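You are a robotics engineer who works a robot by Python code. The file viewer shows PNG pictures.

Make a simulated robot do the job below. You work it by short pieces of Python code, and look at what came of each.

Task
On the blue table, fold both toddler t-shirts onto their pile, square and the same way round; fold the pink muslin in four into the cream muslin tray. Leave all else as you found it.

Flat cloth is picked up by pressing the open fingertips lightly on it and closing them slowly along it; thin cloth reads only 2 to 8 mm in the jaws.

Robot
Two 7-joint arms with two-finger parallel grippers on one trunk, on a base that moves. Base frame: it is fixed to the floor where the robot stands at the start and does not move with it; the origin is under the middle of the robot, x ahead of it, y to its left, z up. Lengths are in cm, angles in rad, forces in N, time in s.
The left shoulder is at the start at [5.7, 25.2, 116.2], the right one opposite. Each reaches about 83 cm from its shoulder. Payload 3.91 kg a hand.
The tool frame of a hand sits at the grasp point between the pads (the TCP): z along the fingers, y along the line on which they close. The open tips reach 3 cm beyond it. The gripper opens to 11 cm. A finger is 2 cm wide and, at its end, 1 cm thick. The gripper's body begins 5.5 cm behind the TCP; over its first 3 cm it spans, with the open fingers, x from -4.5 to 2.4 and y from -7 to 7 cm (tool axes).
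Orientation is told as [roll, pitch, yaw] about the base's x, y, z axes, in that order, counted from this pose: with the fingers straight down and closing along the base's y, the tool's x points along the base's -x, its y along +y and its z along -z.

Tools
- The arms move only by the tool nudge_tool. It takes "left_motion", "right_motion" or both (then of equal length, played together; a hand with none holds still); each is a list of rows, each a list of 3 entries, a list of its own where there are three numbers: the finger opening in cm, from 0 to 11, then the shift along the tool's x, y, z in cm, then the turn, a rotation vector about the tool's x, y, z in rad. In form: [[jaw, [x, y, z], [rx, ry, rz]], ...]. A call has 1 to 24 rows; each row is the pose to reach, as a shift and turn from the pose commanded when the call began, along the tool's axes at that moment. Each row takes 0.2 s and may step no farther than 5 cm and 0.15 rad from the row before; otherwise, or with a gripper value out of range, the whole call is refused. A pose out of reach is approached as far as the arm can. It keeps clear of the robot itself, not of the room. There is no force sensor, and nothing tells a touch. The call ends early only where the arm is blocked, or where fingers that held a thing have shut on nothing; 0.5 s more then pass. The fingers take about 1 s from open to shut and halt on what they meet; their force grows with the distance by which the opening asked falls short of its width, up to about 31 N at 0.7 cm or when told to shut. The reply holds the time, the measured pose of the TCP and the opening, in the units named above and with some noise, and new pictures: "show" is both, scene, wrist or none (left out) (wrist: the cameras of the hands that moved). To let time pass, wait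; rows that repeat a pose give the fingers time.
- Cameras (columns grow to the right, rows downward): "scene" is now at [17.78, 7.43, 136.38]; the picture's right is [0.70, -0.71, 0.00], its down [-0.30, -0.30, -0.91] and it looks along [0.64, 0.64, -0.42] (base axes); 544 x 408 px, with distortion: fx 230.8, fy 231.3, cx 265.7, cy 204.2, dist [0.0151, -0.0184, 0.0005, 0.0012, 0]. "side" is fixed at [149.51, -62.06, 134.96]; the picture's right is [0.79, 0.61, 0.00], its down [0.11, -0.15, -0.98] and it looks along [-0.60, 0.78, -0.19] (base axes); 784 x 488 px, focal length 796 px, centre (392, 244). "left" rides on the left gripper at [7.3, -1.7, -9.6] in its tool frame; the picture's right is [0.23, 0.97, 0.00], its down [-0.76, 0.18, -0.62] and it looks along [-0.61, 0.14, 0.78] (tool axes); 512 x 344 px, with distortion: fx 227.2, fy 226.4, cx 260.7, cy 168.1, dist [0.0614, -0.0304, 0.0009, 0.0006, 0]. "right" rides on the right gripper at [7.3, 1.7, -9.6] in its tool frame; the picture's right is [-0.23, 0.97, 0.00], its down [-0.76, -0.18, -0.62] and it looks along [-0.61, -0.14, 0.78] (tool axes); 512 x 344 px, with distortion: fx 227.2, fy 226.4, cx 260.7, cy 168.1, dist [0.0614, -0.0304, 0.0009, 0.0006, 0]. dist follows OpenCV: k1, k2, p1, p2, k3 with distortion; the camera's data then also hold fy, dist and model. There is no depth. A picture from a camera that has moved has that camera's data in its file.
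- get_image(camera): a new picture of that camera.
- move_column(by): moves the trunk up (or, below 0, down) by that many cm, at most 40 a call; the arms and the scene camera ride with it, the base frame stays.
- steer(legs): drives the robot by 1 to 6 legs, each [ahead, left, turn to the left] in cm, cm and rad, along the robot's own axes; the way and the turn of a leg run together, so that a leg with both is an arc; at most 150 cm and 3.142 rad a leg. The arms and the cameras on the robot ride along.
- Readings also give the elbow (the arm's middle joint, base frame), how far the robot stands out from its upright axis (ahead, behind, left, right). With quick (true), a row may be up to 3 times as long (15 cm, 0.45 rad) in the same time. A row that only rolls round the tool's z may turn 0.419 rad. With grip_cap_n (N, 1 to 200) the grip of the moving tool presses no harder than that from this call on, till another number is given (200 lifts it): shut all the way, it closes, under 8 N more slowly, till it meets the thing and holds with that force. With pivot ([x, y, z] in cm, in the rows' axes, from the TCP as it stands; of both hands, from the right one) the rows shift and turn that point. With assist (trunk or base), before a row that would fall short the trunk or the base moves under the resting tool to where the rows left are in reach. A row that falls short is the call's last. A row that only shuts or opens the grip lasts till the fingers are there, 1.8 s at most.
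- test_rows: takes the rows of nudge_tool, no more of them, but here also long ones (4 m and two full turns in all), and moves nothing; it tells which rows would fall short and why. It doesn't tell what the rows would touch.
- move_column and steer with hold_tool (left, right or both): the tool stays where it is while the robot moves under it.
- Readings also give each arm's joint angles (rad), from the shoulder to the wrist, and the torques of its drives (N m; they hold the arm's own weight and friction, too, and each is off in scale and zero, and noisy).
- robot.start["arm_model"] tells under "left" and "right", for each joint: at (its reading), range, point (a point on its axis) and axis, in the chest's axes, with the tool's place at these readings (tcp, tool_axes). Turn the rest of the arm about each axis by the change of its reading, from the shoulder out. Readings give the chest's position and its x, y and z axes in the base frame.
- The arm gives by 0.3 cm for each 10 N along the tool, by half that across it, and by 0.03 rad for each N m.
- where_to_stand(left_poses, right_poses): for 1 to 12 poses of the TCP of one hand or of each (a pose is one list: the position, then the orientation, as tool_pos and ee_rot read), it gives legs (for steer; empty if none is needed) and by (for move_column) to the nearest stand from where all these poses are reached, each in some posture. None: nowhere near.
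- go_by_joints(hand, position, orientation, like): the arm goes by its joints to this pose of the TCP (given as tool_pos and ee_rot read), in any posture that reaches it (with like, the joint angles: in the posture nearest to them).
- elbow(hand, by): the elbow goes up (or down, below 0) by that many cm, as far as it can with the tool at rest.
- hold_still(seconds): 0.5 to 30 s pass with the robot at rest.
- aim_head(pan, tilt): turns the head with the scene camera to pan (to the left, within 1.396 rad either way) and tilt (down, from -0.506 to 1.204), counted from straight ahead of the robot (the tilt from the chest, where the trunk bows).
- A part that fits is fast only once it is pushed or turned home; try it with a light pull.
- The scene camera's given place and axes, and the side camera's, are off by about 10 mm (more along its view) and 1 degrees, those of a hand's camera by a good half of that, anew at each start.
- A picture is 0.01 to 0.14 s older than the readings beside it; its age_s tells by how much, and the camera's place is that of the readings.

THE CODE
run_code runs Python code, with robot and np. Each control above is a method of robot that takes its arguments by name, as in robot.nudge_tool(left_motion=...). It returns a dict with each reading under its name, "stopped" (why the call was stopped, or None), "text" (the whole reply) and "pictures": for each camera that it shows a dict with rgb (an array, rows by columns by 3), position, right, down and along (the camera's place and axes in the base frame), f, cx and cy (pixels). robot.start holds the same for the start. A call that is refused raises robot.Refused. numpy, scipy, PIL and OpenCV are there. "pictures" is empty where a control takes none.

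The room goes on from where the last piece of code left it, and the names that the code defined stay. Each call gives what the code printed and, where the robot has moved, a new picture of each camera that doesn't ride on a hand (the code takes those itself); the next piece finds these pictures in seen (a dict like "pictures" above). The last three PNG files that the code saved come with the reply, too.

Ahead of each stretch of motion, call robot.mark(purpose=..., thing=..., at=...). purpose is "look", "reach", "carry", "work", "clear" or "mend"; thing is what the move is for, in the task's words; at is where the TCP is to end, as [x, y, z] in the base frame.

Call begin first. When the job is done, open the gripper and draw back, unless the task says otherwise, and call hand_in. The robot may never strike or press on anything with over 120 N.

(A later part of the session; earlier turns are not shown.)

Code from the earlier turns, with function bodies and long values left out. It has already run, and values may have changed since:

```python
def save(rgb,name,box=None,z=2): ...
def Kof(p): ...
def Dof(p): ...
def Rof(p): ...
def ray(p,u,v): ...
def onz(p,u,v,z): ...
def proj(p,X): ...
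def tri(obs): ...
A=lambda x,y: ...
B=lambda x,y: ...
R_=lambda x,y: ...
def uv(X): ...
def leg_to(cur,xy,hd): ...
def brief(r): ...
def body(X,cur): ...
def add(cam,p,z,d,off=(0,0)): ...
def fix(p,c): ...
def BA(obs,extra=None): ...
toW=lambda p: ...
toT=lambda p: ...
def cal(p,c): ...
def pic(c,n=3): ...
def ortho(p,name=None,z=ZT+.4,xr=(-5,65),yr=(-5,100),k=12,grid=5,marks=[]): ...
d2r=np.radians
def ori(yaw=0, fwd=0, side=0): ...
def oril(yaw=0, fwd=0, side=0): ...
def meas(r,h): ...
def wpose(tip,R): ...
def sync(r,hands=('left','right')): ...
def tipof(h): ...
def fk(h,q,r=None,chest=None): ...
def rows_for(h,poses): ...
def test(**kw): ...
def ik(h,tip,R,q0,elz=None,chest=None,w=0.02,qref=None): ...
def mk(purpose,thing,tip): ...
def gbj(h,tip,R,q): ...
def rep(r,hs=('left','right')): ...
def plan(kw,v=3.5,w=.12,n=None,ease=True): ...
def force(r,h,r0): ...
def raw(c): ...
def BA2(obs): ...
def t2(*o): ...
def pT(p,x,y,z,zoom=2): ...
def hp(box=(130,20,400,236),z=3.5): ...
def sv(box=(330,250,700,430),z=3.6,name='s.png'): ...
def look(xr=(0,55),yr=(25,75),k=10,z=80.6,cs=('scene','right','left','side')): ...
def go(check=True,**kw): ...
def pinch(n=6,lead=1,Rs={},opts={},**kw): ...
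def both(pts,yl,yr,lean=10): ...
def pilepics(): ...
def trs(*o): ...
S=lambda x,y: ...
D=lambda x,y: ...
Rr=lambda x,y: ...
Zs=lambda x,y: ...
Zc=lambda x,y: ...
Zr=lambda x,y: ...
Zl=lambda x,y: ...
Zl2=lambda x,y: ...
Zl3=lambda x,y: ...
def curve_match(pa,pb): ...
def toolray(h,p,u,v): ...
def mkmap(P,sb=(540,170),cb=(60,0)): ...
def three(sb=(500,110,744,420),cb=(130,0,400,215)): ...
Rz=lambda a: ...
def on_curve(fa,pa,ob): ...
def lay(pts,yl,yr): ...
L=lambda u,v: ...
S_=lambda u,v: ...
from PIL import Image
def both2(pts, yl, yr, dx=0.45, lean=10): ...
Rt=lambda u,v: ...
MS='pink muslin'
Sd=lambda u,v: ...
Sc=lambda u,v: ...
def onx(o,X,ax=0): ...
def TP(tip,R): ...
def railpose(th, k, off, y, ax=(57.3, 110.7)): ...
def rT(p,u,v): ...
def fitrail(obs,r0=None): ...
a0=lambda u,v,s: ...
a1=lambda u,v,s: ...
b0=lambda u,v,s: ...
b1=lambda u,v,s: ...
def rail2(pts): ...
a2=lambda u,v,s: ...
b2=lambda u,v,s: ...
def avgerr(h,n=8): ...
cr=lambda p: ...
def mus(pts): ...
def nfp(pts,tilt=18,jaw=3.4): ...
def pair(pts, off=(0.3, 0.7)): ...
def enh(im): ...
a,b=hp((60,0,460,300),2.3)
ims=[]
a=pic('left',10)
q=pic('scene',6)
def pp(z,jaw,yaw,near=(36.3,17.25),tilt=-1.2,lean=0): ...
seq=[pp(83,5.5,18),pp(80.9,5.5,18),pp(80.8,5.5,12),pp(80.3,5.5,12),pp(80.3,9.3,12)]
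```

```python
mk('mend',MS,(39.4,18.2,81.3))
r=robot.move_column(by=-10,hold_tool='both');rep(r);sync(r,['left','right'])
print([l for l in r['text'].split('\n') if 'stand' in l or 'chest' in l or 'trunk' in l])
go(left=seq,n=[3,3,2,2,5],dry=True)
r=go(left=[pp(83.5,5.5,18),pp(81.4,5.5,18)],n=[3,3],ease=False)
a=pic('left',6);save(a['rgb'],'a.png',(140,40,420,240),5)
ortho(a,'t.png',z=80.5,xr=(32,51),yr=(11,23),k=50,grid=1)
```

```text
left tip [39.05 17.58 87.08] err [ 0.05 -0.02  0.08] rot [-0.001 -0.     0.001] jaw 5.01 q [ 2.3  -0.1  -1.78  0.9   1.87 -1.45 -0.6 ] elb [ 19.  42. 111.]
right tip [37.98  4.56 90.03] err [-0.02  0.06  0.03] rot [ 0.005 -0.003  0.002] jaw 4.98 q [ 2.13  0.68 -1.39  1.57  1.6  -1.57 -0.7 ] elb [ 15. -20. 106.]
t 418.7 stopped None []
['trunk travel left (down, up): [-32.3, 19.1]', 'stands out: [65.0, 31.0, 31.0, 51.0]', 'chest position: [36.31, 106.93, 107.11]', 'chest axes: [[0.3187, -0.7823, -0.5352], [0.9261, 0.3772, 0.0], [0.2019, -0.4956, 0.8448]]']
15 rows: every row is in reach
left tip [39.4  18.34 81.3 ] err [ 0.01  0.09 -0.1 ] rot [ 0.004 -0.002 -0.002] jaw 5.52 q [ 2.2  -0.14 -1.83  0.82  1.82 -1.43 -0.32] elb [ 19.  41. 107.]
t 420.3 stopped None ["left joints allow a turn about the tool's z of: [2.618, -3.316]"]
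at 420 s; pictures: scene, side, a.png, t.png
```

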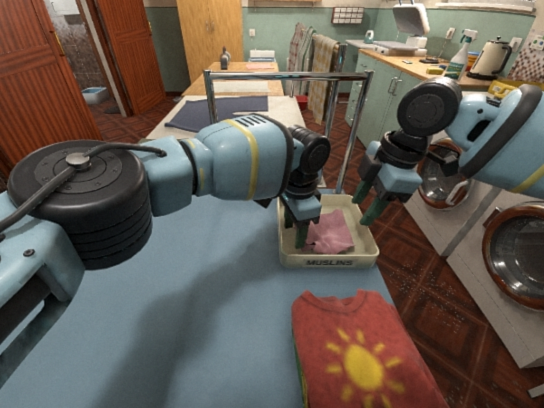

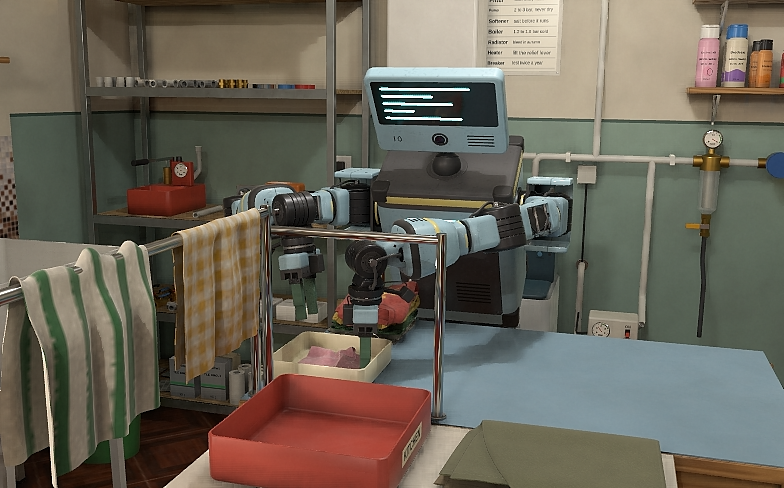

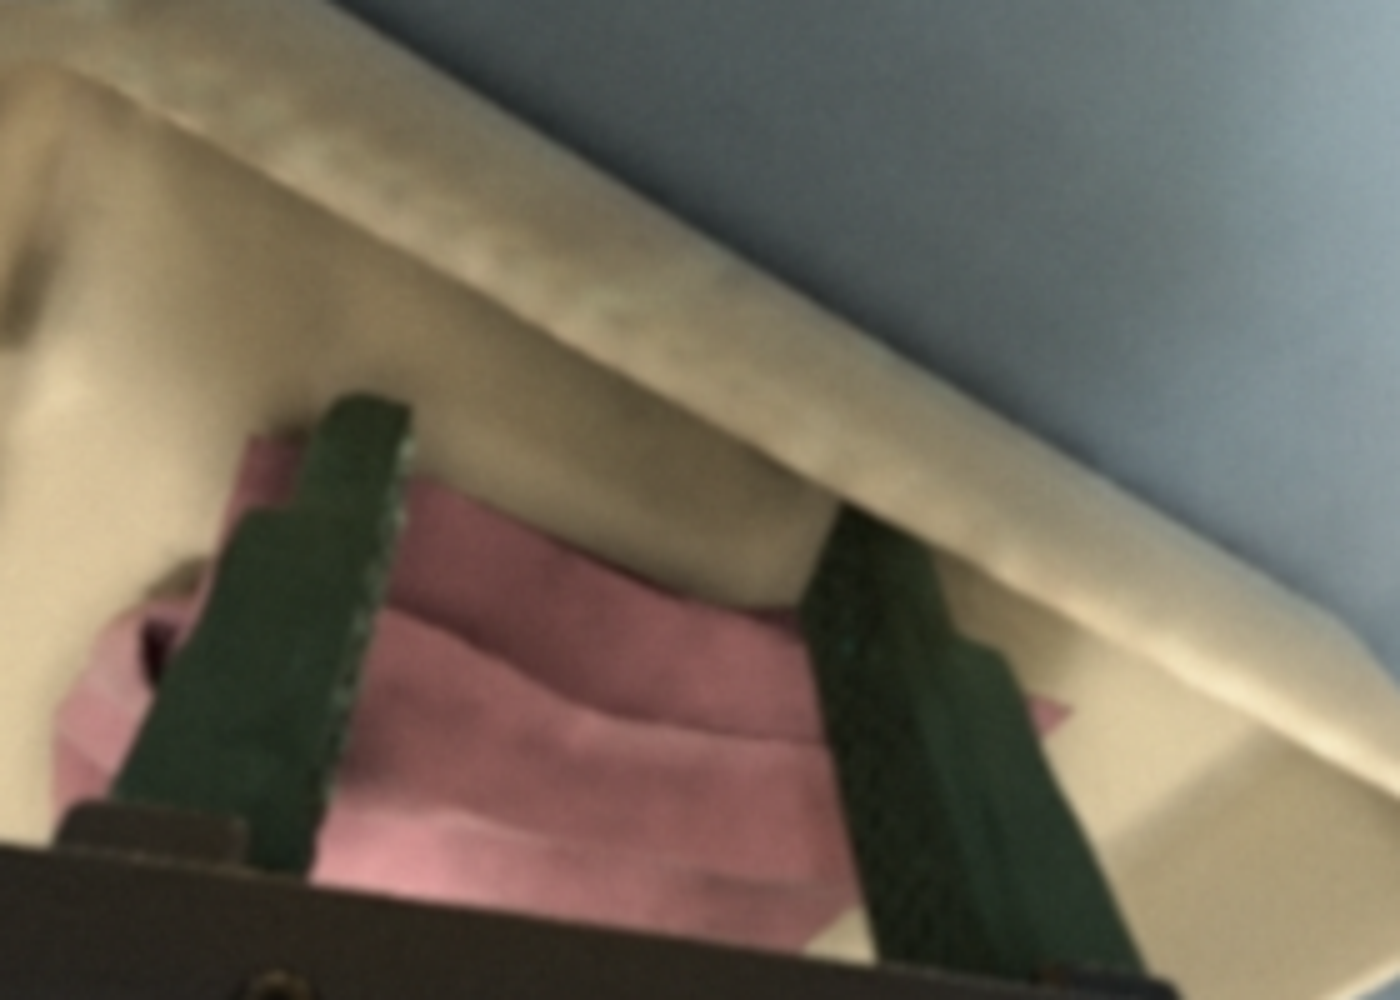

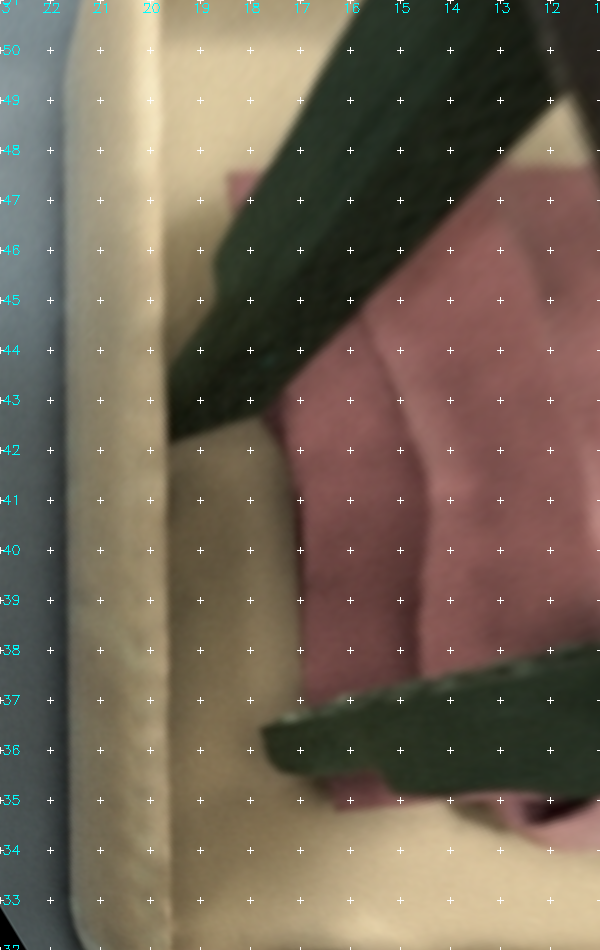

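```python
r=go(left=[pp(80.95,5.5,17.5),pp(80.9,5.5,11.3),pp(80.35,5.5,11.3)],n=[2,2,2],ease=False)
a=pic('left',6);save(a['rgb'],'a.png',(140,40,420,240),5)
ortho(a,'t.png',z=80.5,xr=(32,51),yr=(11,23),k=50,grid=1)
```

```text
left tip [39.51 17.9  80.72] err [0.02 0.01 0.37] rot [ 0.001 -0.005 -0.002] jaw 5.49 q [ 2.18 -0.16 -1.82  0.79  1.8  -1.43 -0.45] elb [ 19.  41. 107.]
t 421.7 stopped None ["left joints allow a turn about the tool's z of: [2.443, -3.491]"]
at 422 s; pictures: scene, side, a.png, t.png
```

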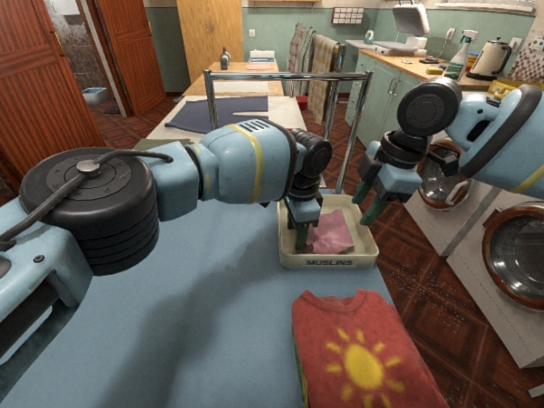

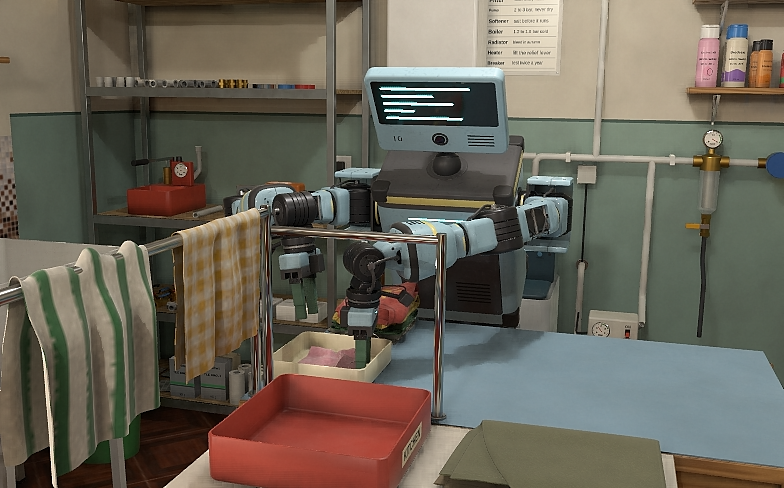

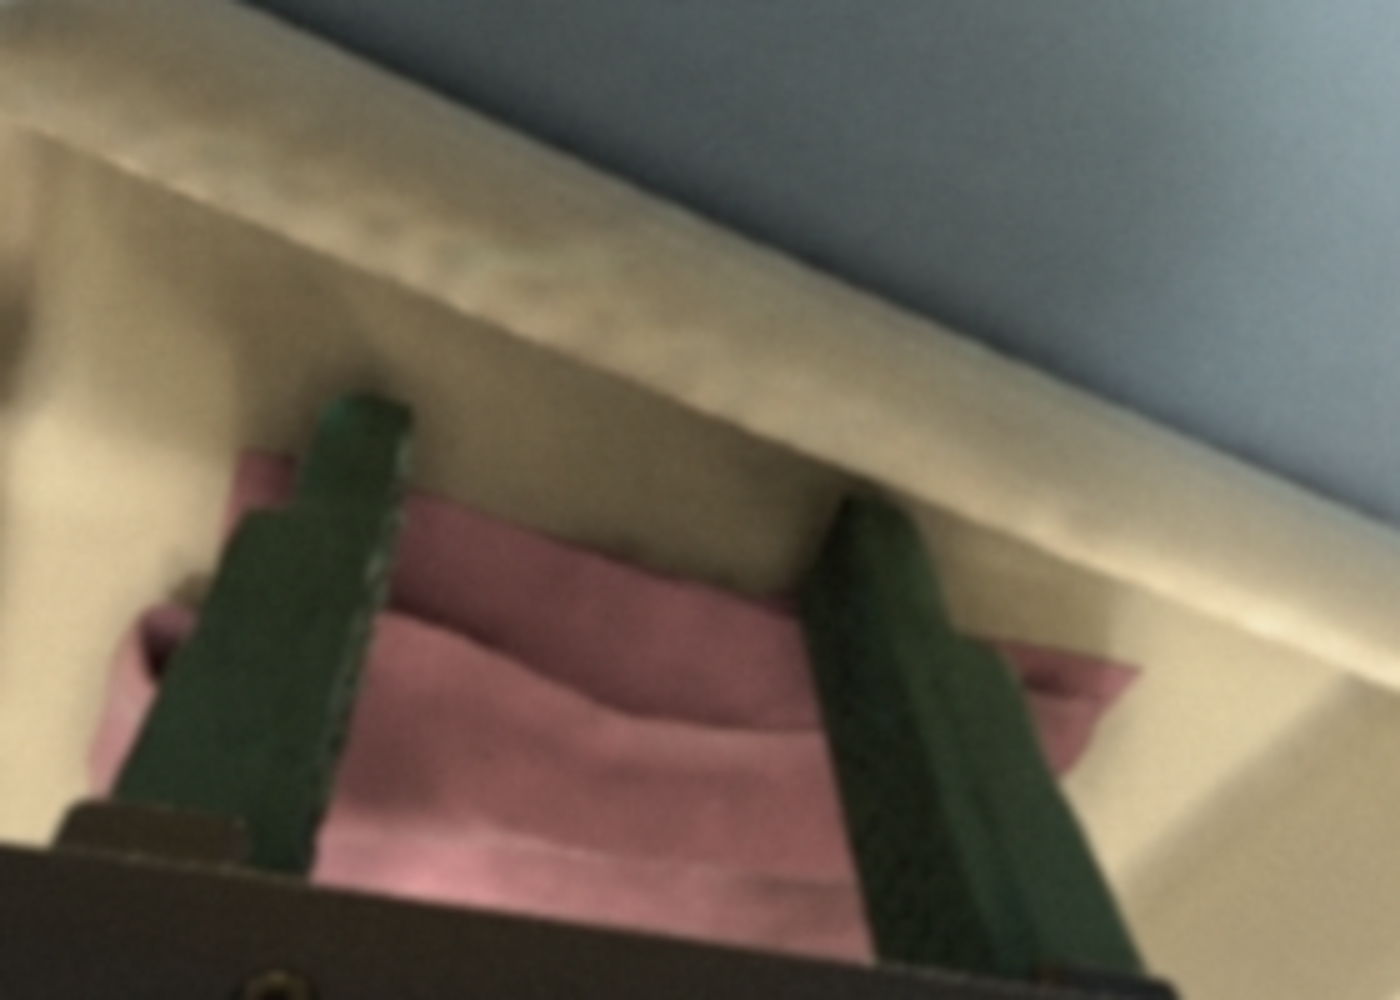

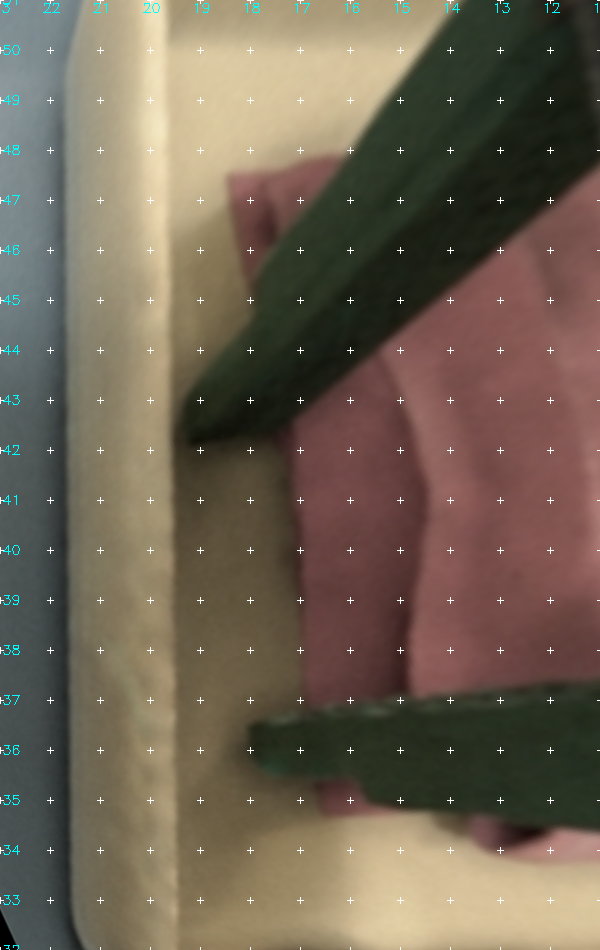

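```python
r=go(left=[pp(80.5,5.5,11.3),pp(80.5,7.5,11.3,tilt=-1.0)],n=[1,4],ease=False)
a=pic('left',6);save(a['rgb'],'a.png',(140,40,420,240),5)
ortho(a,'t.png',z=80.5,xr=(32,51),yr=(11,23),k=50,grid=1)
```

```text
left tip [40.34 18.03 80.75] err [-0.12 -0.05  0.25] rot [-0.004 -0.004 -0.009] jaw 7.42 q [ 2.17 -0.18 -1.82  0.73  1.8  -1.43 -0.5 ] elb [ 19.  40. 106.]
t 423.0 stopped None ["left joints allow a turn about the tool's z of: [2.443, -3.491]"]
at 423 s; pictures: scene, side, a.png, t.png
```

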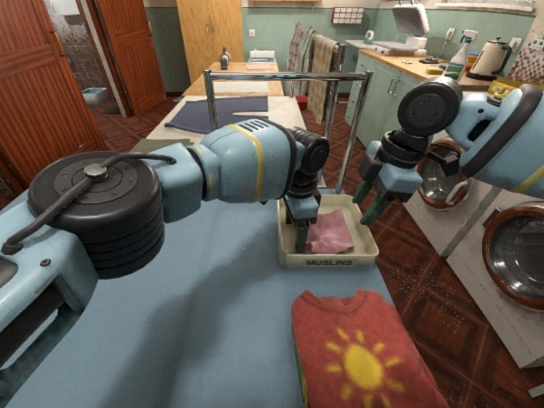

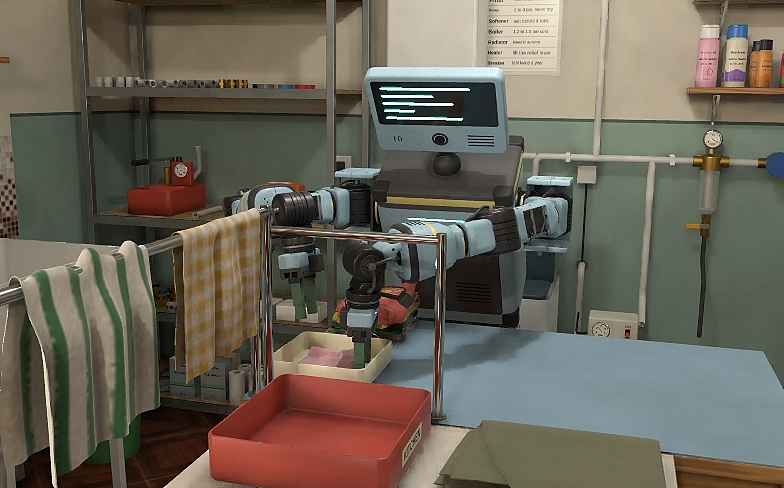

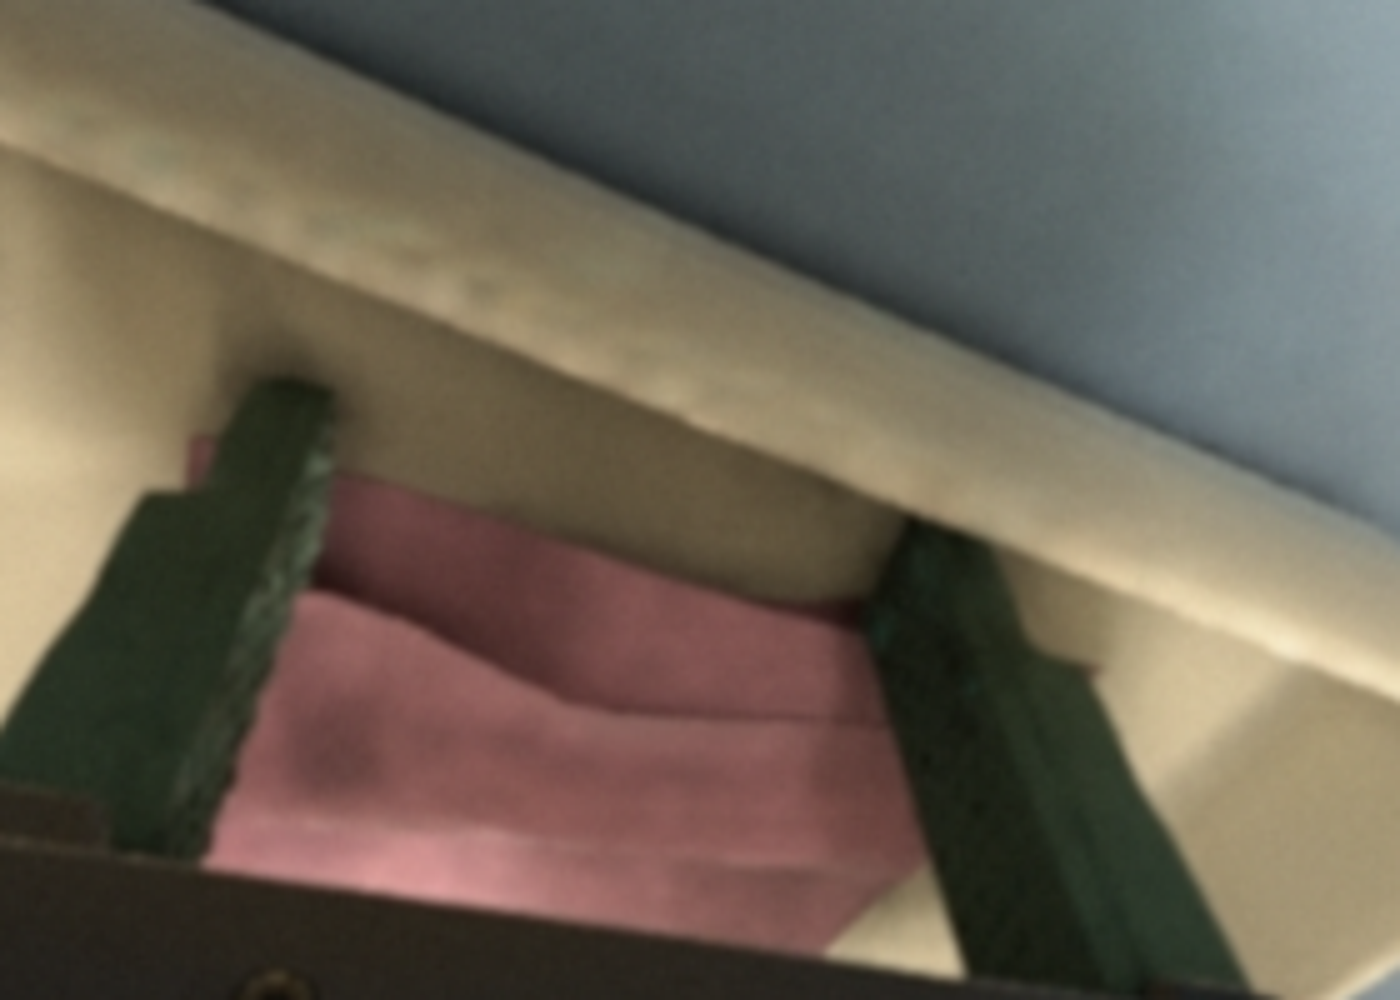

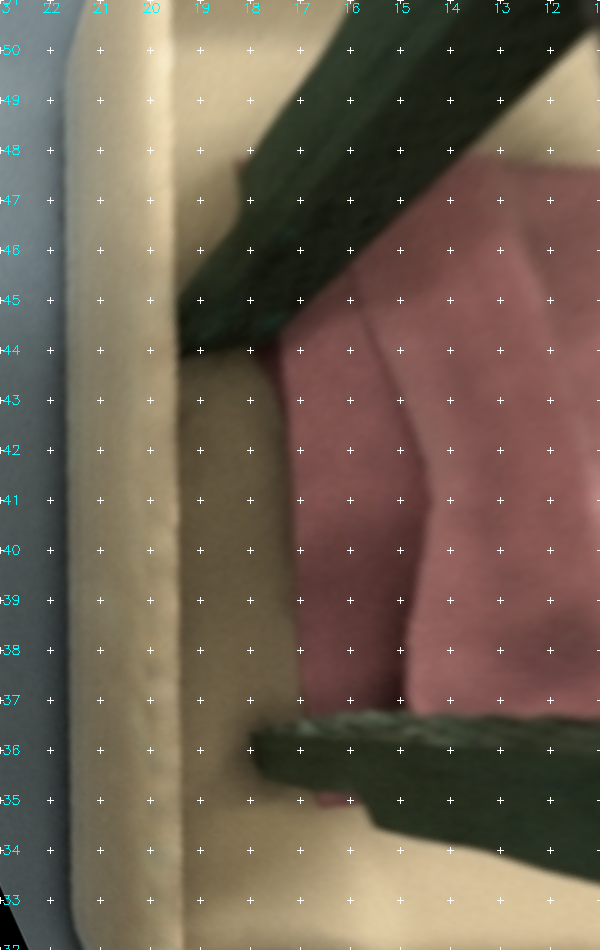

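```python
r=go(left=[pp(80.5,10.0,10.8,tilt=-0.7)],n=[5],ease=False)
a=pic('left',6);save(a['rgb'],'a.png',(120,40,440,240),4.4)
b=pic('right',3)
ims=[]
for c in (a,b):
    ortho(c,'t.png',z=80.6,xr=(28,54),yr=(-1,24),k=28,grid=2);ims.append(np.asarray(Image.open('t.png')))
Image.fromarray(np.concatenate(ims,1)).save('t.png')
```

```text
left tip [41.51 18.27 80.7 ] err [-0.19 -0.01  0.2 ] rot [-0.002  0.005 -0.002] jaw 9.8 q [ 2.15 -0.22 -1.81  0.6   1.79 -1.46 -0.58] elb [ 19.  38. 106.]
t 424.5 stopped None ["left joints allow a turn about the tool's z of: [2.443, -1.92]"]
at 425 s; pictures: scene, side, a.png, t.png
```

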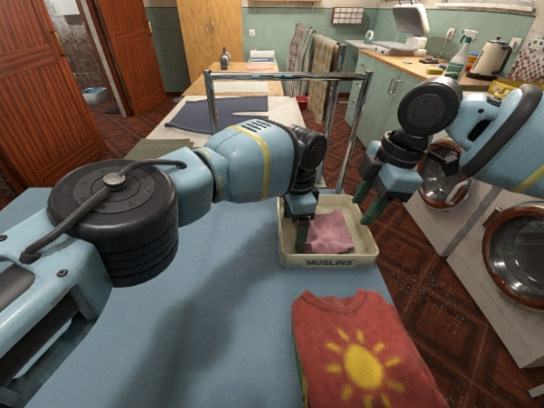

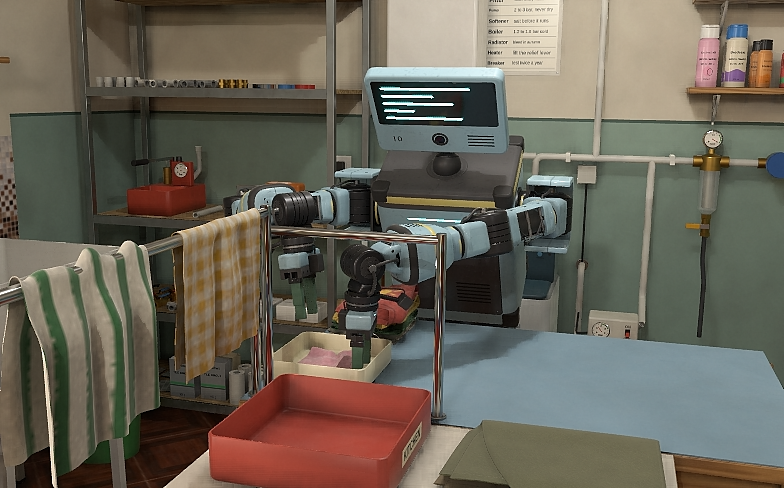

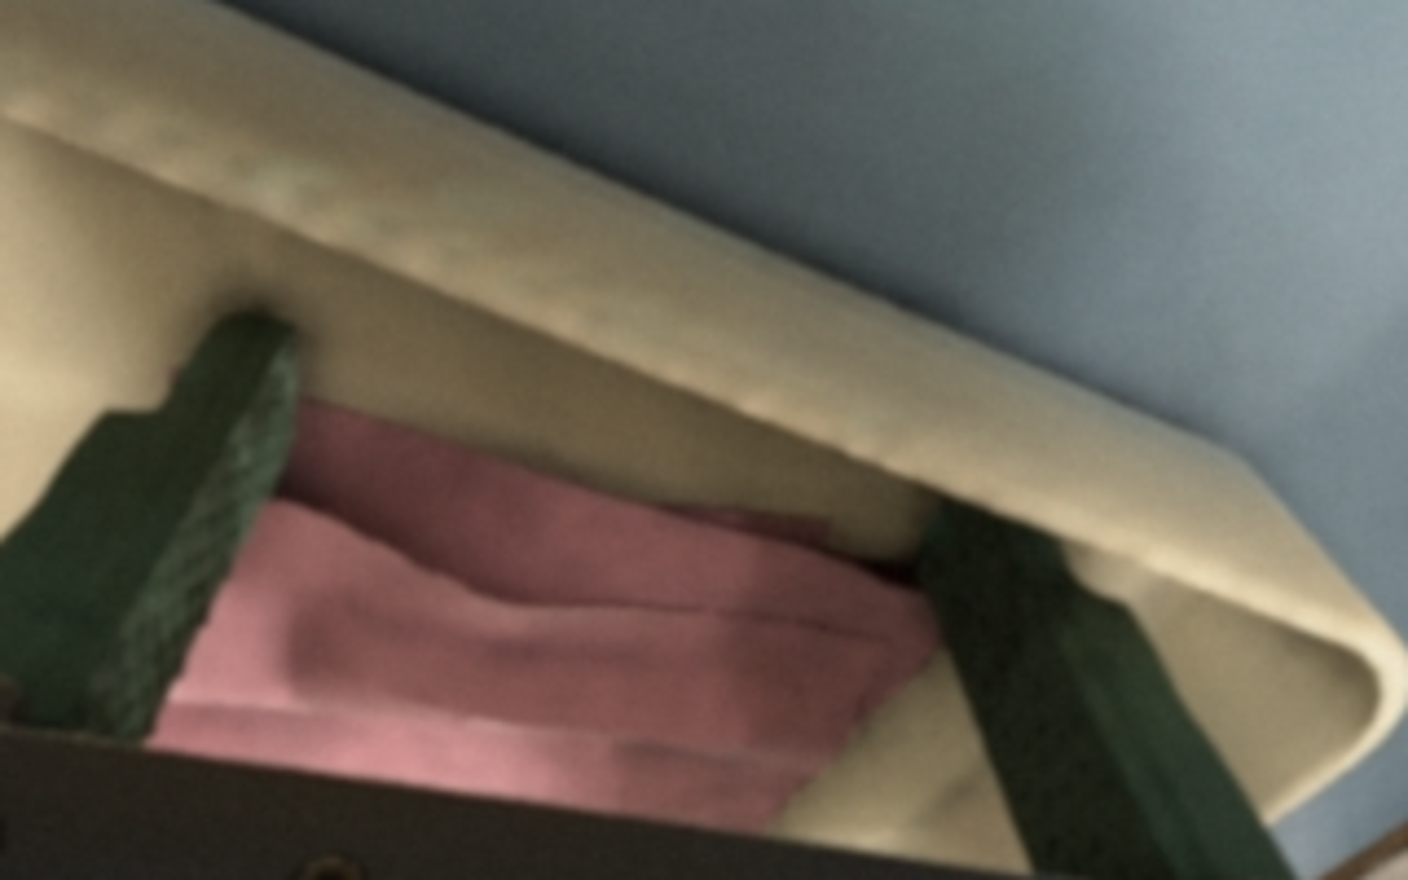

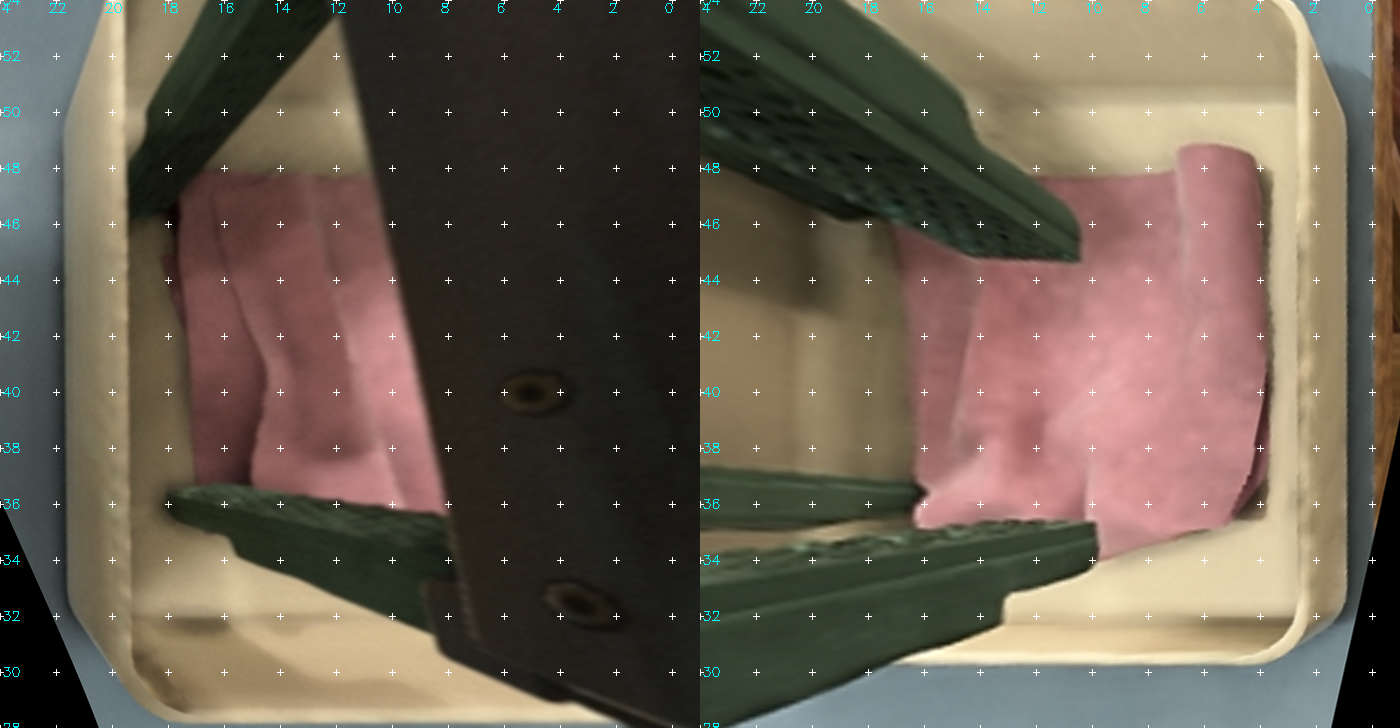

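```python
r=go(left=[pp(81.05,9.6,11.5,tilt=-0.7),pp(81.05,7.3,14.5,tilt=-0.9),pp(80.92,7.2,9.6,tilt=-1.0),pp(80.42,7.2,9.6,tilt=-1.1),pp(80.42,9.7,9.3,tilt=-0.9)],n=[1,3,2,2,5],ease=False)
a=pic('left',6);save(a['rgb'],'a.png',(120,40,440,240),4.4)
b=pic('right',3)
ims=[]
for c in (a,b):
    ortho(c,'t.png',z=80.6,xr=(28,54),yr=(-1,24),k=28,grid=2);ims.append(np.asarray(Image.open('t.png')))
Image.fromarray(np.concatenate(ims,1)).save('t.png')
```

```text
left tip [41.34 17.98 80.74] err [-0.24 -0.13  0.32] rot [-0.006 -0.005 -0.004] jaw 9.66 q [ 2.16 -0.22 -1.84  0.61  1.83 -1.44 -0.6 ] elb [ 19.  39. 106.]
t 427.5 stopped None ["left joints allow a turn about the tool's z of: [2.269, -1.396]"]
at 428 s; pictures: scene, side, a.png, t.png
```

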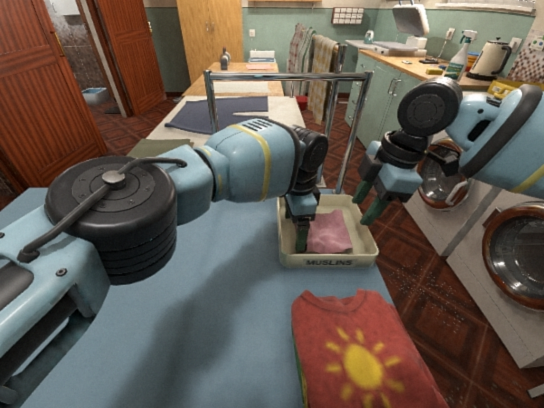

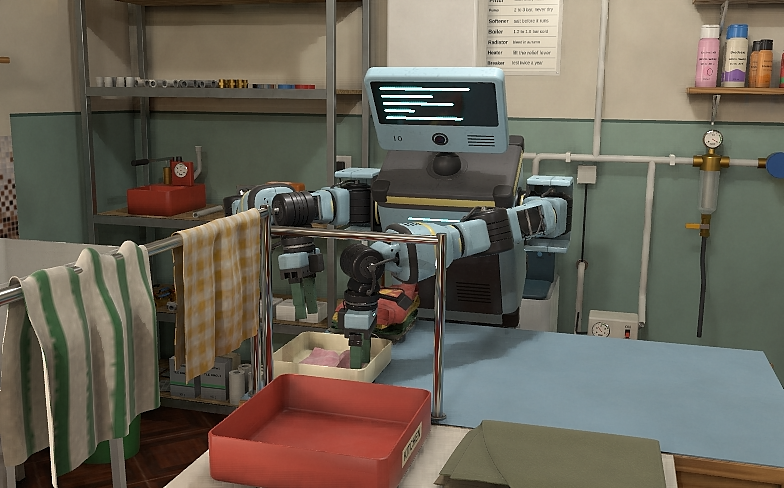

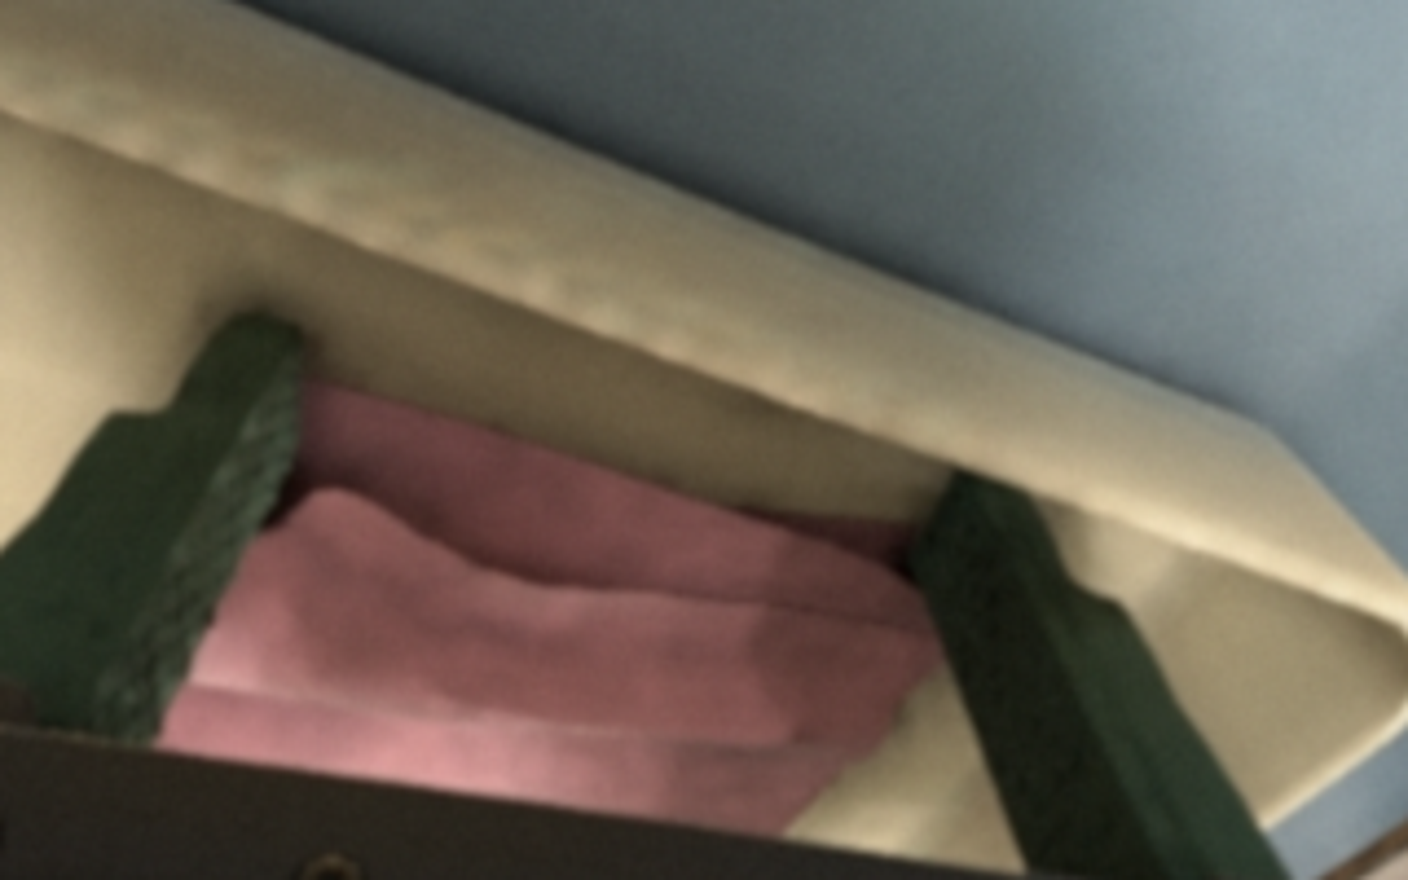

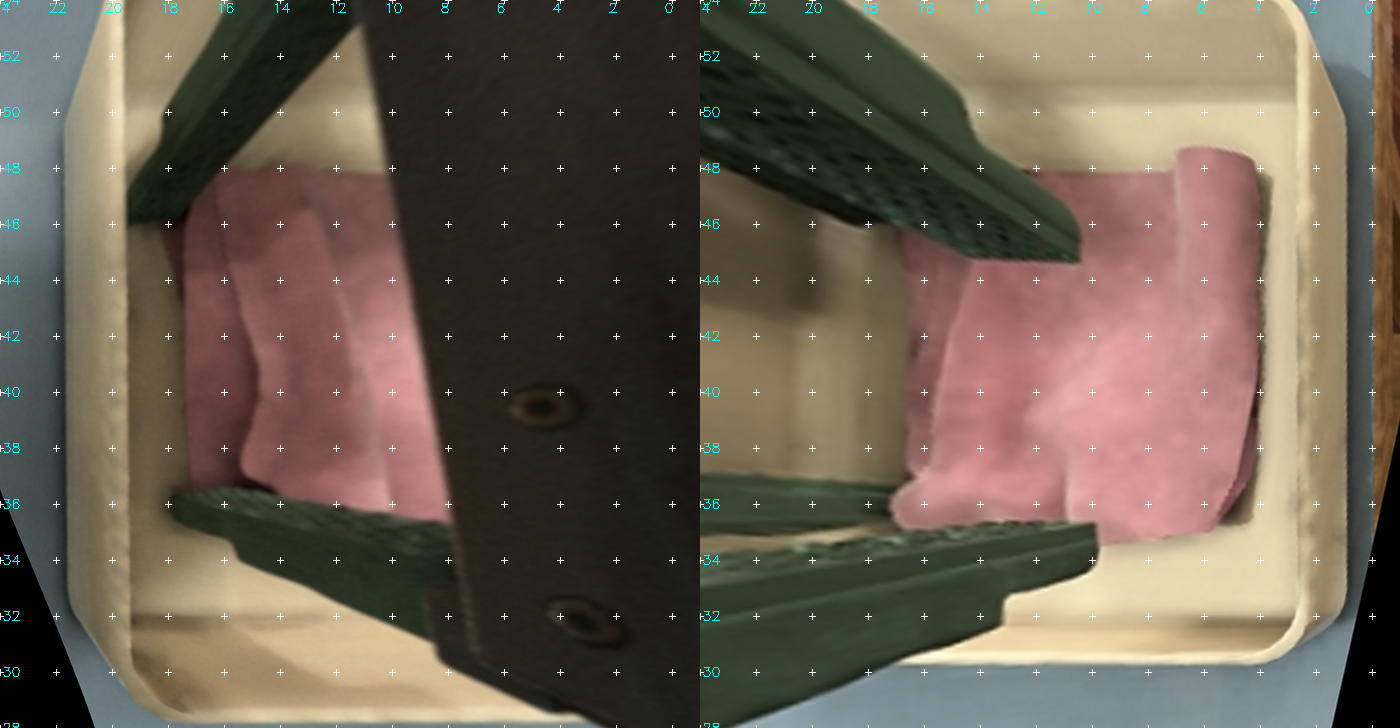

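```python
mk('clear',MS,(39.5,23,92))
t=tipof('left')
r=go(left=[((t[0]-.1,t[1]+.25,82),oril(-80.7,0,-0.5),9.7),((t[0]-.3,t[1]+.7,86.5),oril(-82,1,0),9.7),((39.5,23,92),oril(-88,6,4),9.7)],n=[2,2,3],ease=False)
a=pic('left',6);b=pic('right',3);q=pic('scene',6)
ims=[]
for c in (a,b,q):
    ortho(c,'t.png',z=80.9,xr=(28,54),yr=(-1,24),k=24,grid=2);ims.append(np.asarray(Image.open('t.png')))
Image.fromarray(np.concatenate(ims,1)).save('t.png')
sv((260,300,420,400),7)
save(q['rgb'],'a.png',(265,180,395,280),8)
```

```text
left tip [39.47 23.07 91.94] err [-0.03  0.07 -0.06] rot [-0.    -0.007 -0.002] jaw 9.72 q [ 2.38  0.13 -1.74  1.18  1.84 -1.41 -0.52] elb [ 19.  50. 114.]
t 429.4 stopped None ["left joints allow a turn about the tool's z of: [2.443, -3.665]"]
at 429 s; pictures: scene, side, t.png, s.png, a.png
```

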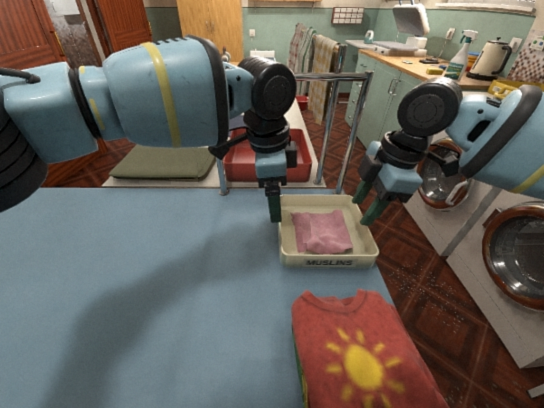

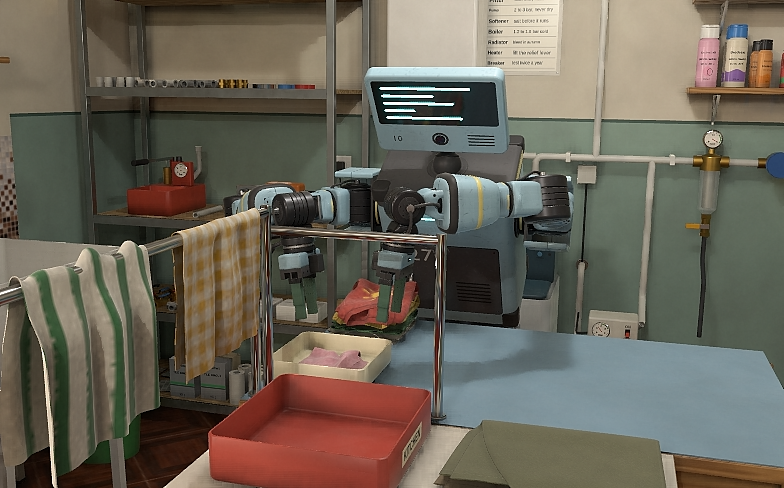

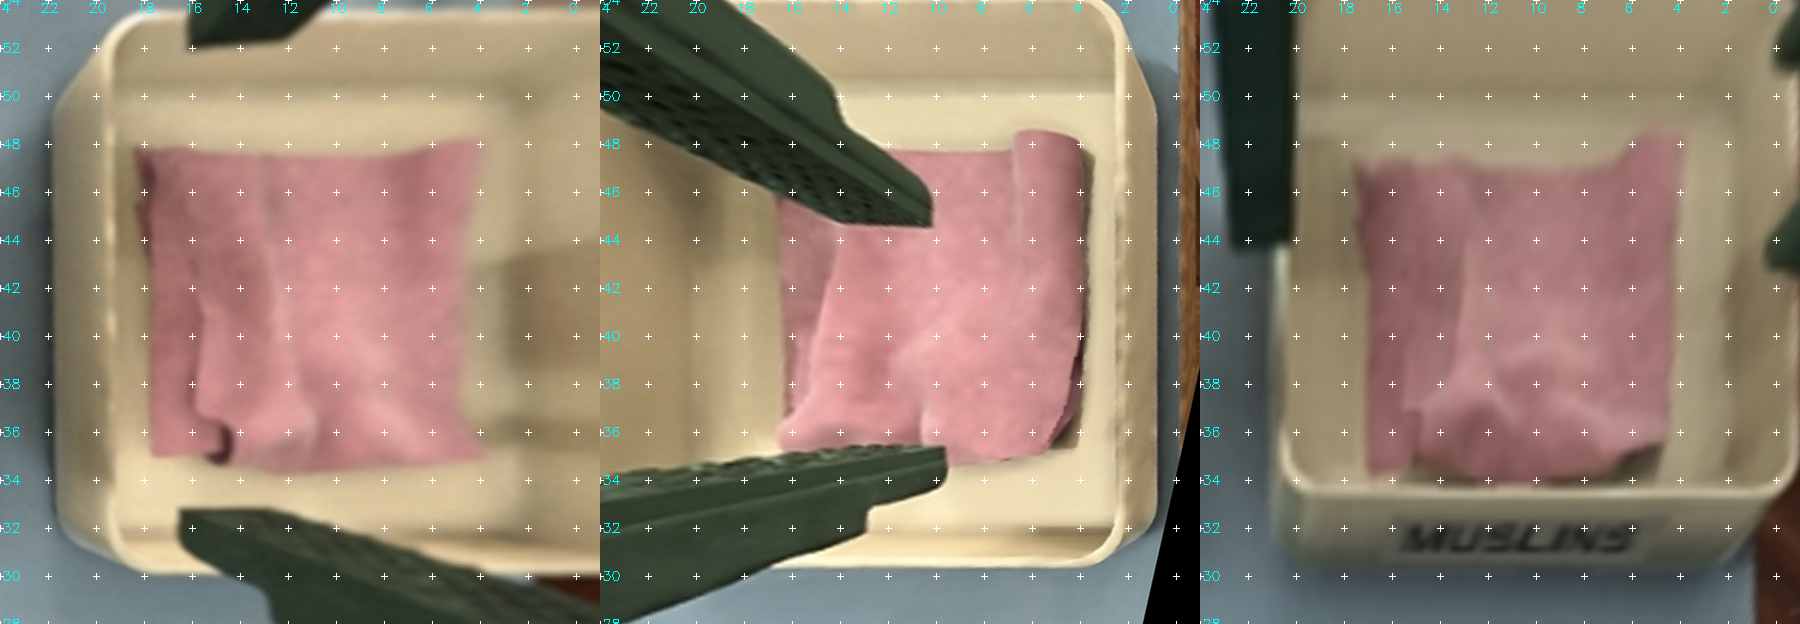

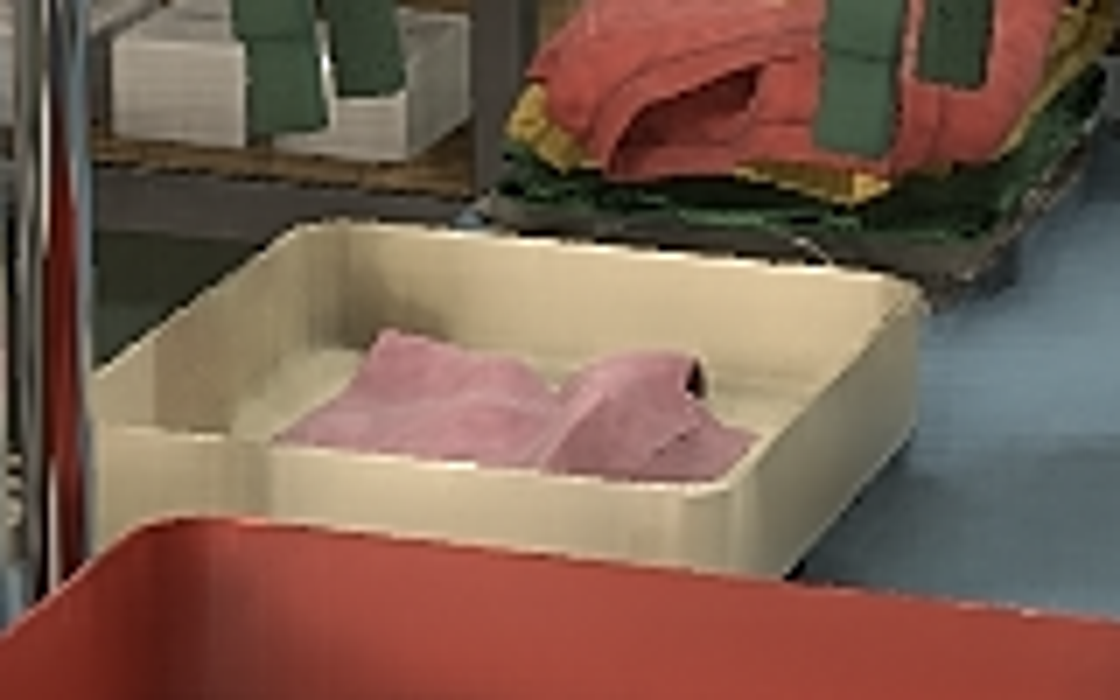

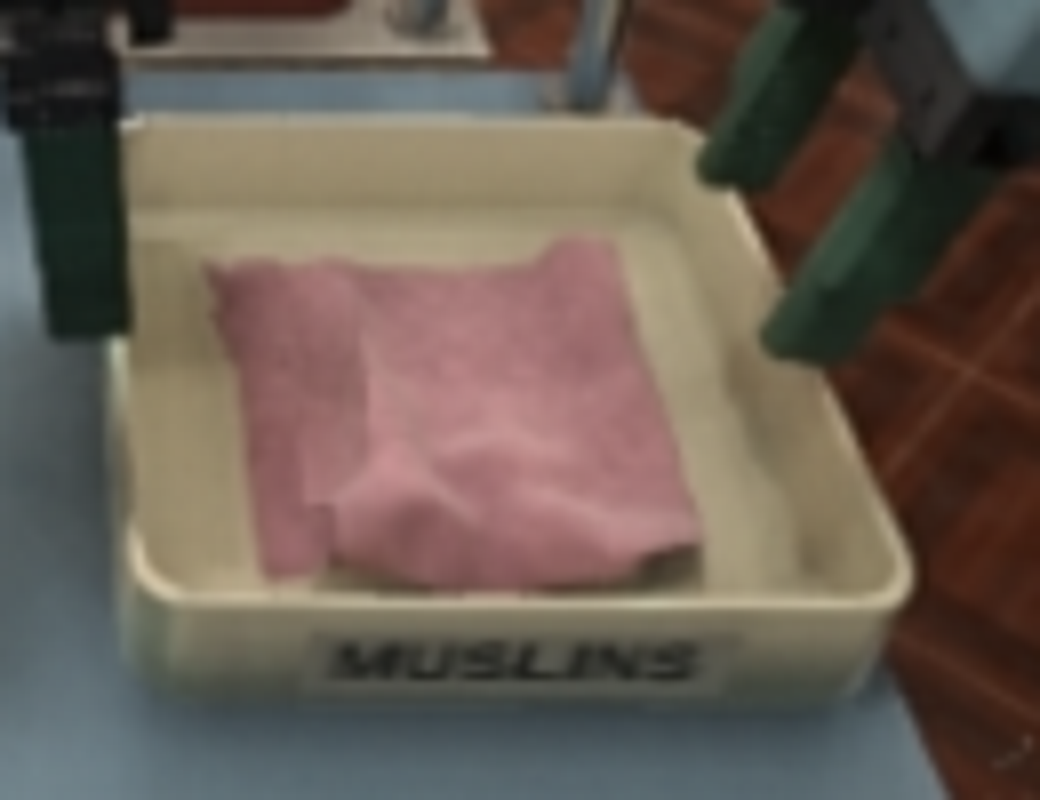

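```python
sd=pic('side',4)
def pxT(p,X):
    c=(toW(np.array(X,float))-p['position'])@Rof(p).T;a_,b_=c[0]/c[2],c[1]/c[2];r2=a_*a_+b_*b_;D=Dof(p);g=1+D[0]*r2+D[1]*r2*r2
    return a_*g*p['f']+p['cx'],b_*g*p.get('fy',p['f'])+p['cy']
def fromortho(p,x,y,z=80.9): return (p,)+pxT(p,(x,y,z))
print('left loop top',trs(fromortho(a,35.8,14.4),fromortho(b,35.8,16.6)))
print('right near corner',trs(fromortho(a,35,3.7),fromortho(b,35.3,5.4)))
print('right far tube',trs(fromortho(a,48.2,4.2),fromortho(b,48.6,6.2)))
save(a['rgb'],'a.png',(170,110,350,250),6);save(b['rgb'],'b.png',(140,40,330,190),6)
```

```text
left loop top (array([35.8, 15.3, 82.1]), [0.0, 0.0])
right near corner (array([35.1,  4.9, 81.9]), [0.1, 0.1])
right far tube (array([47.7,  5.6, 82.1]), [0.1, 0.1])
at 429 s; pictures: a.png, b.png
```

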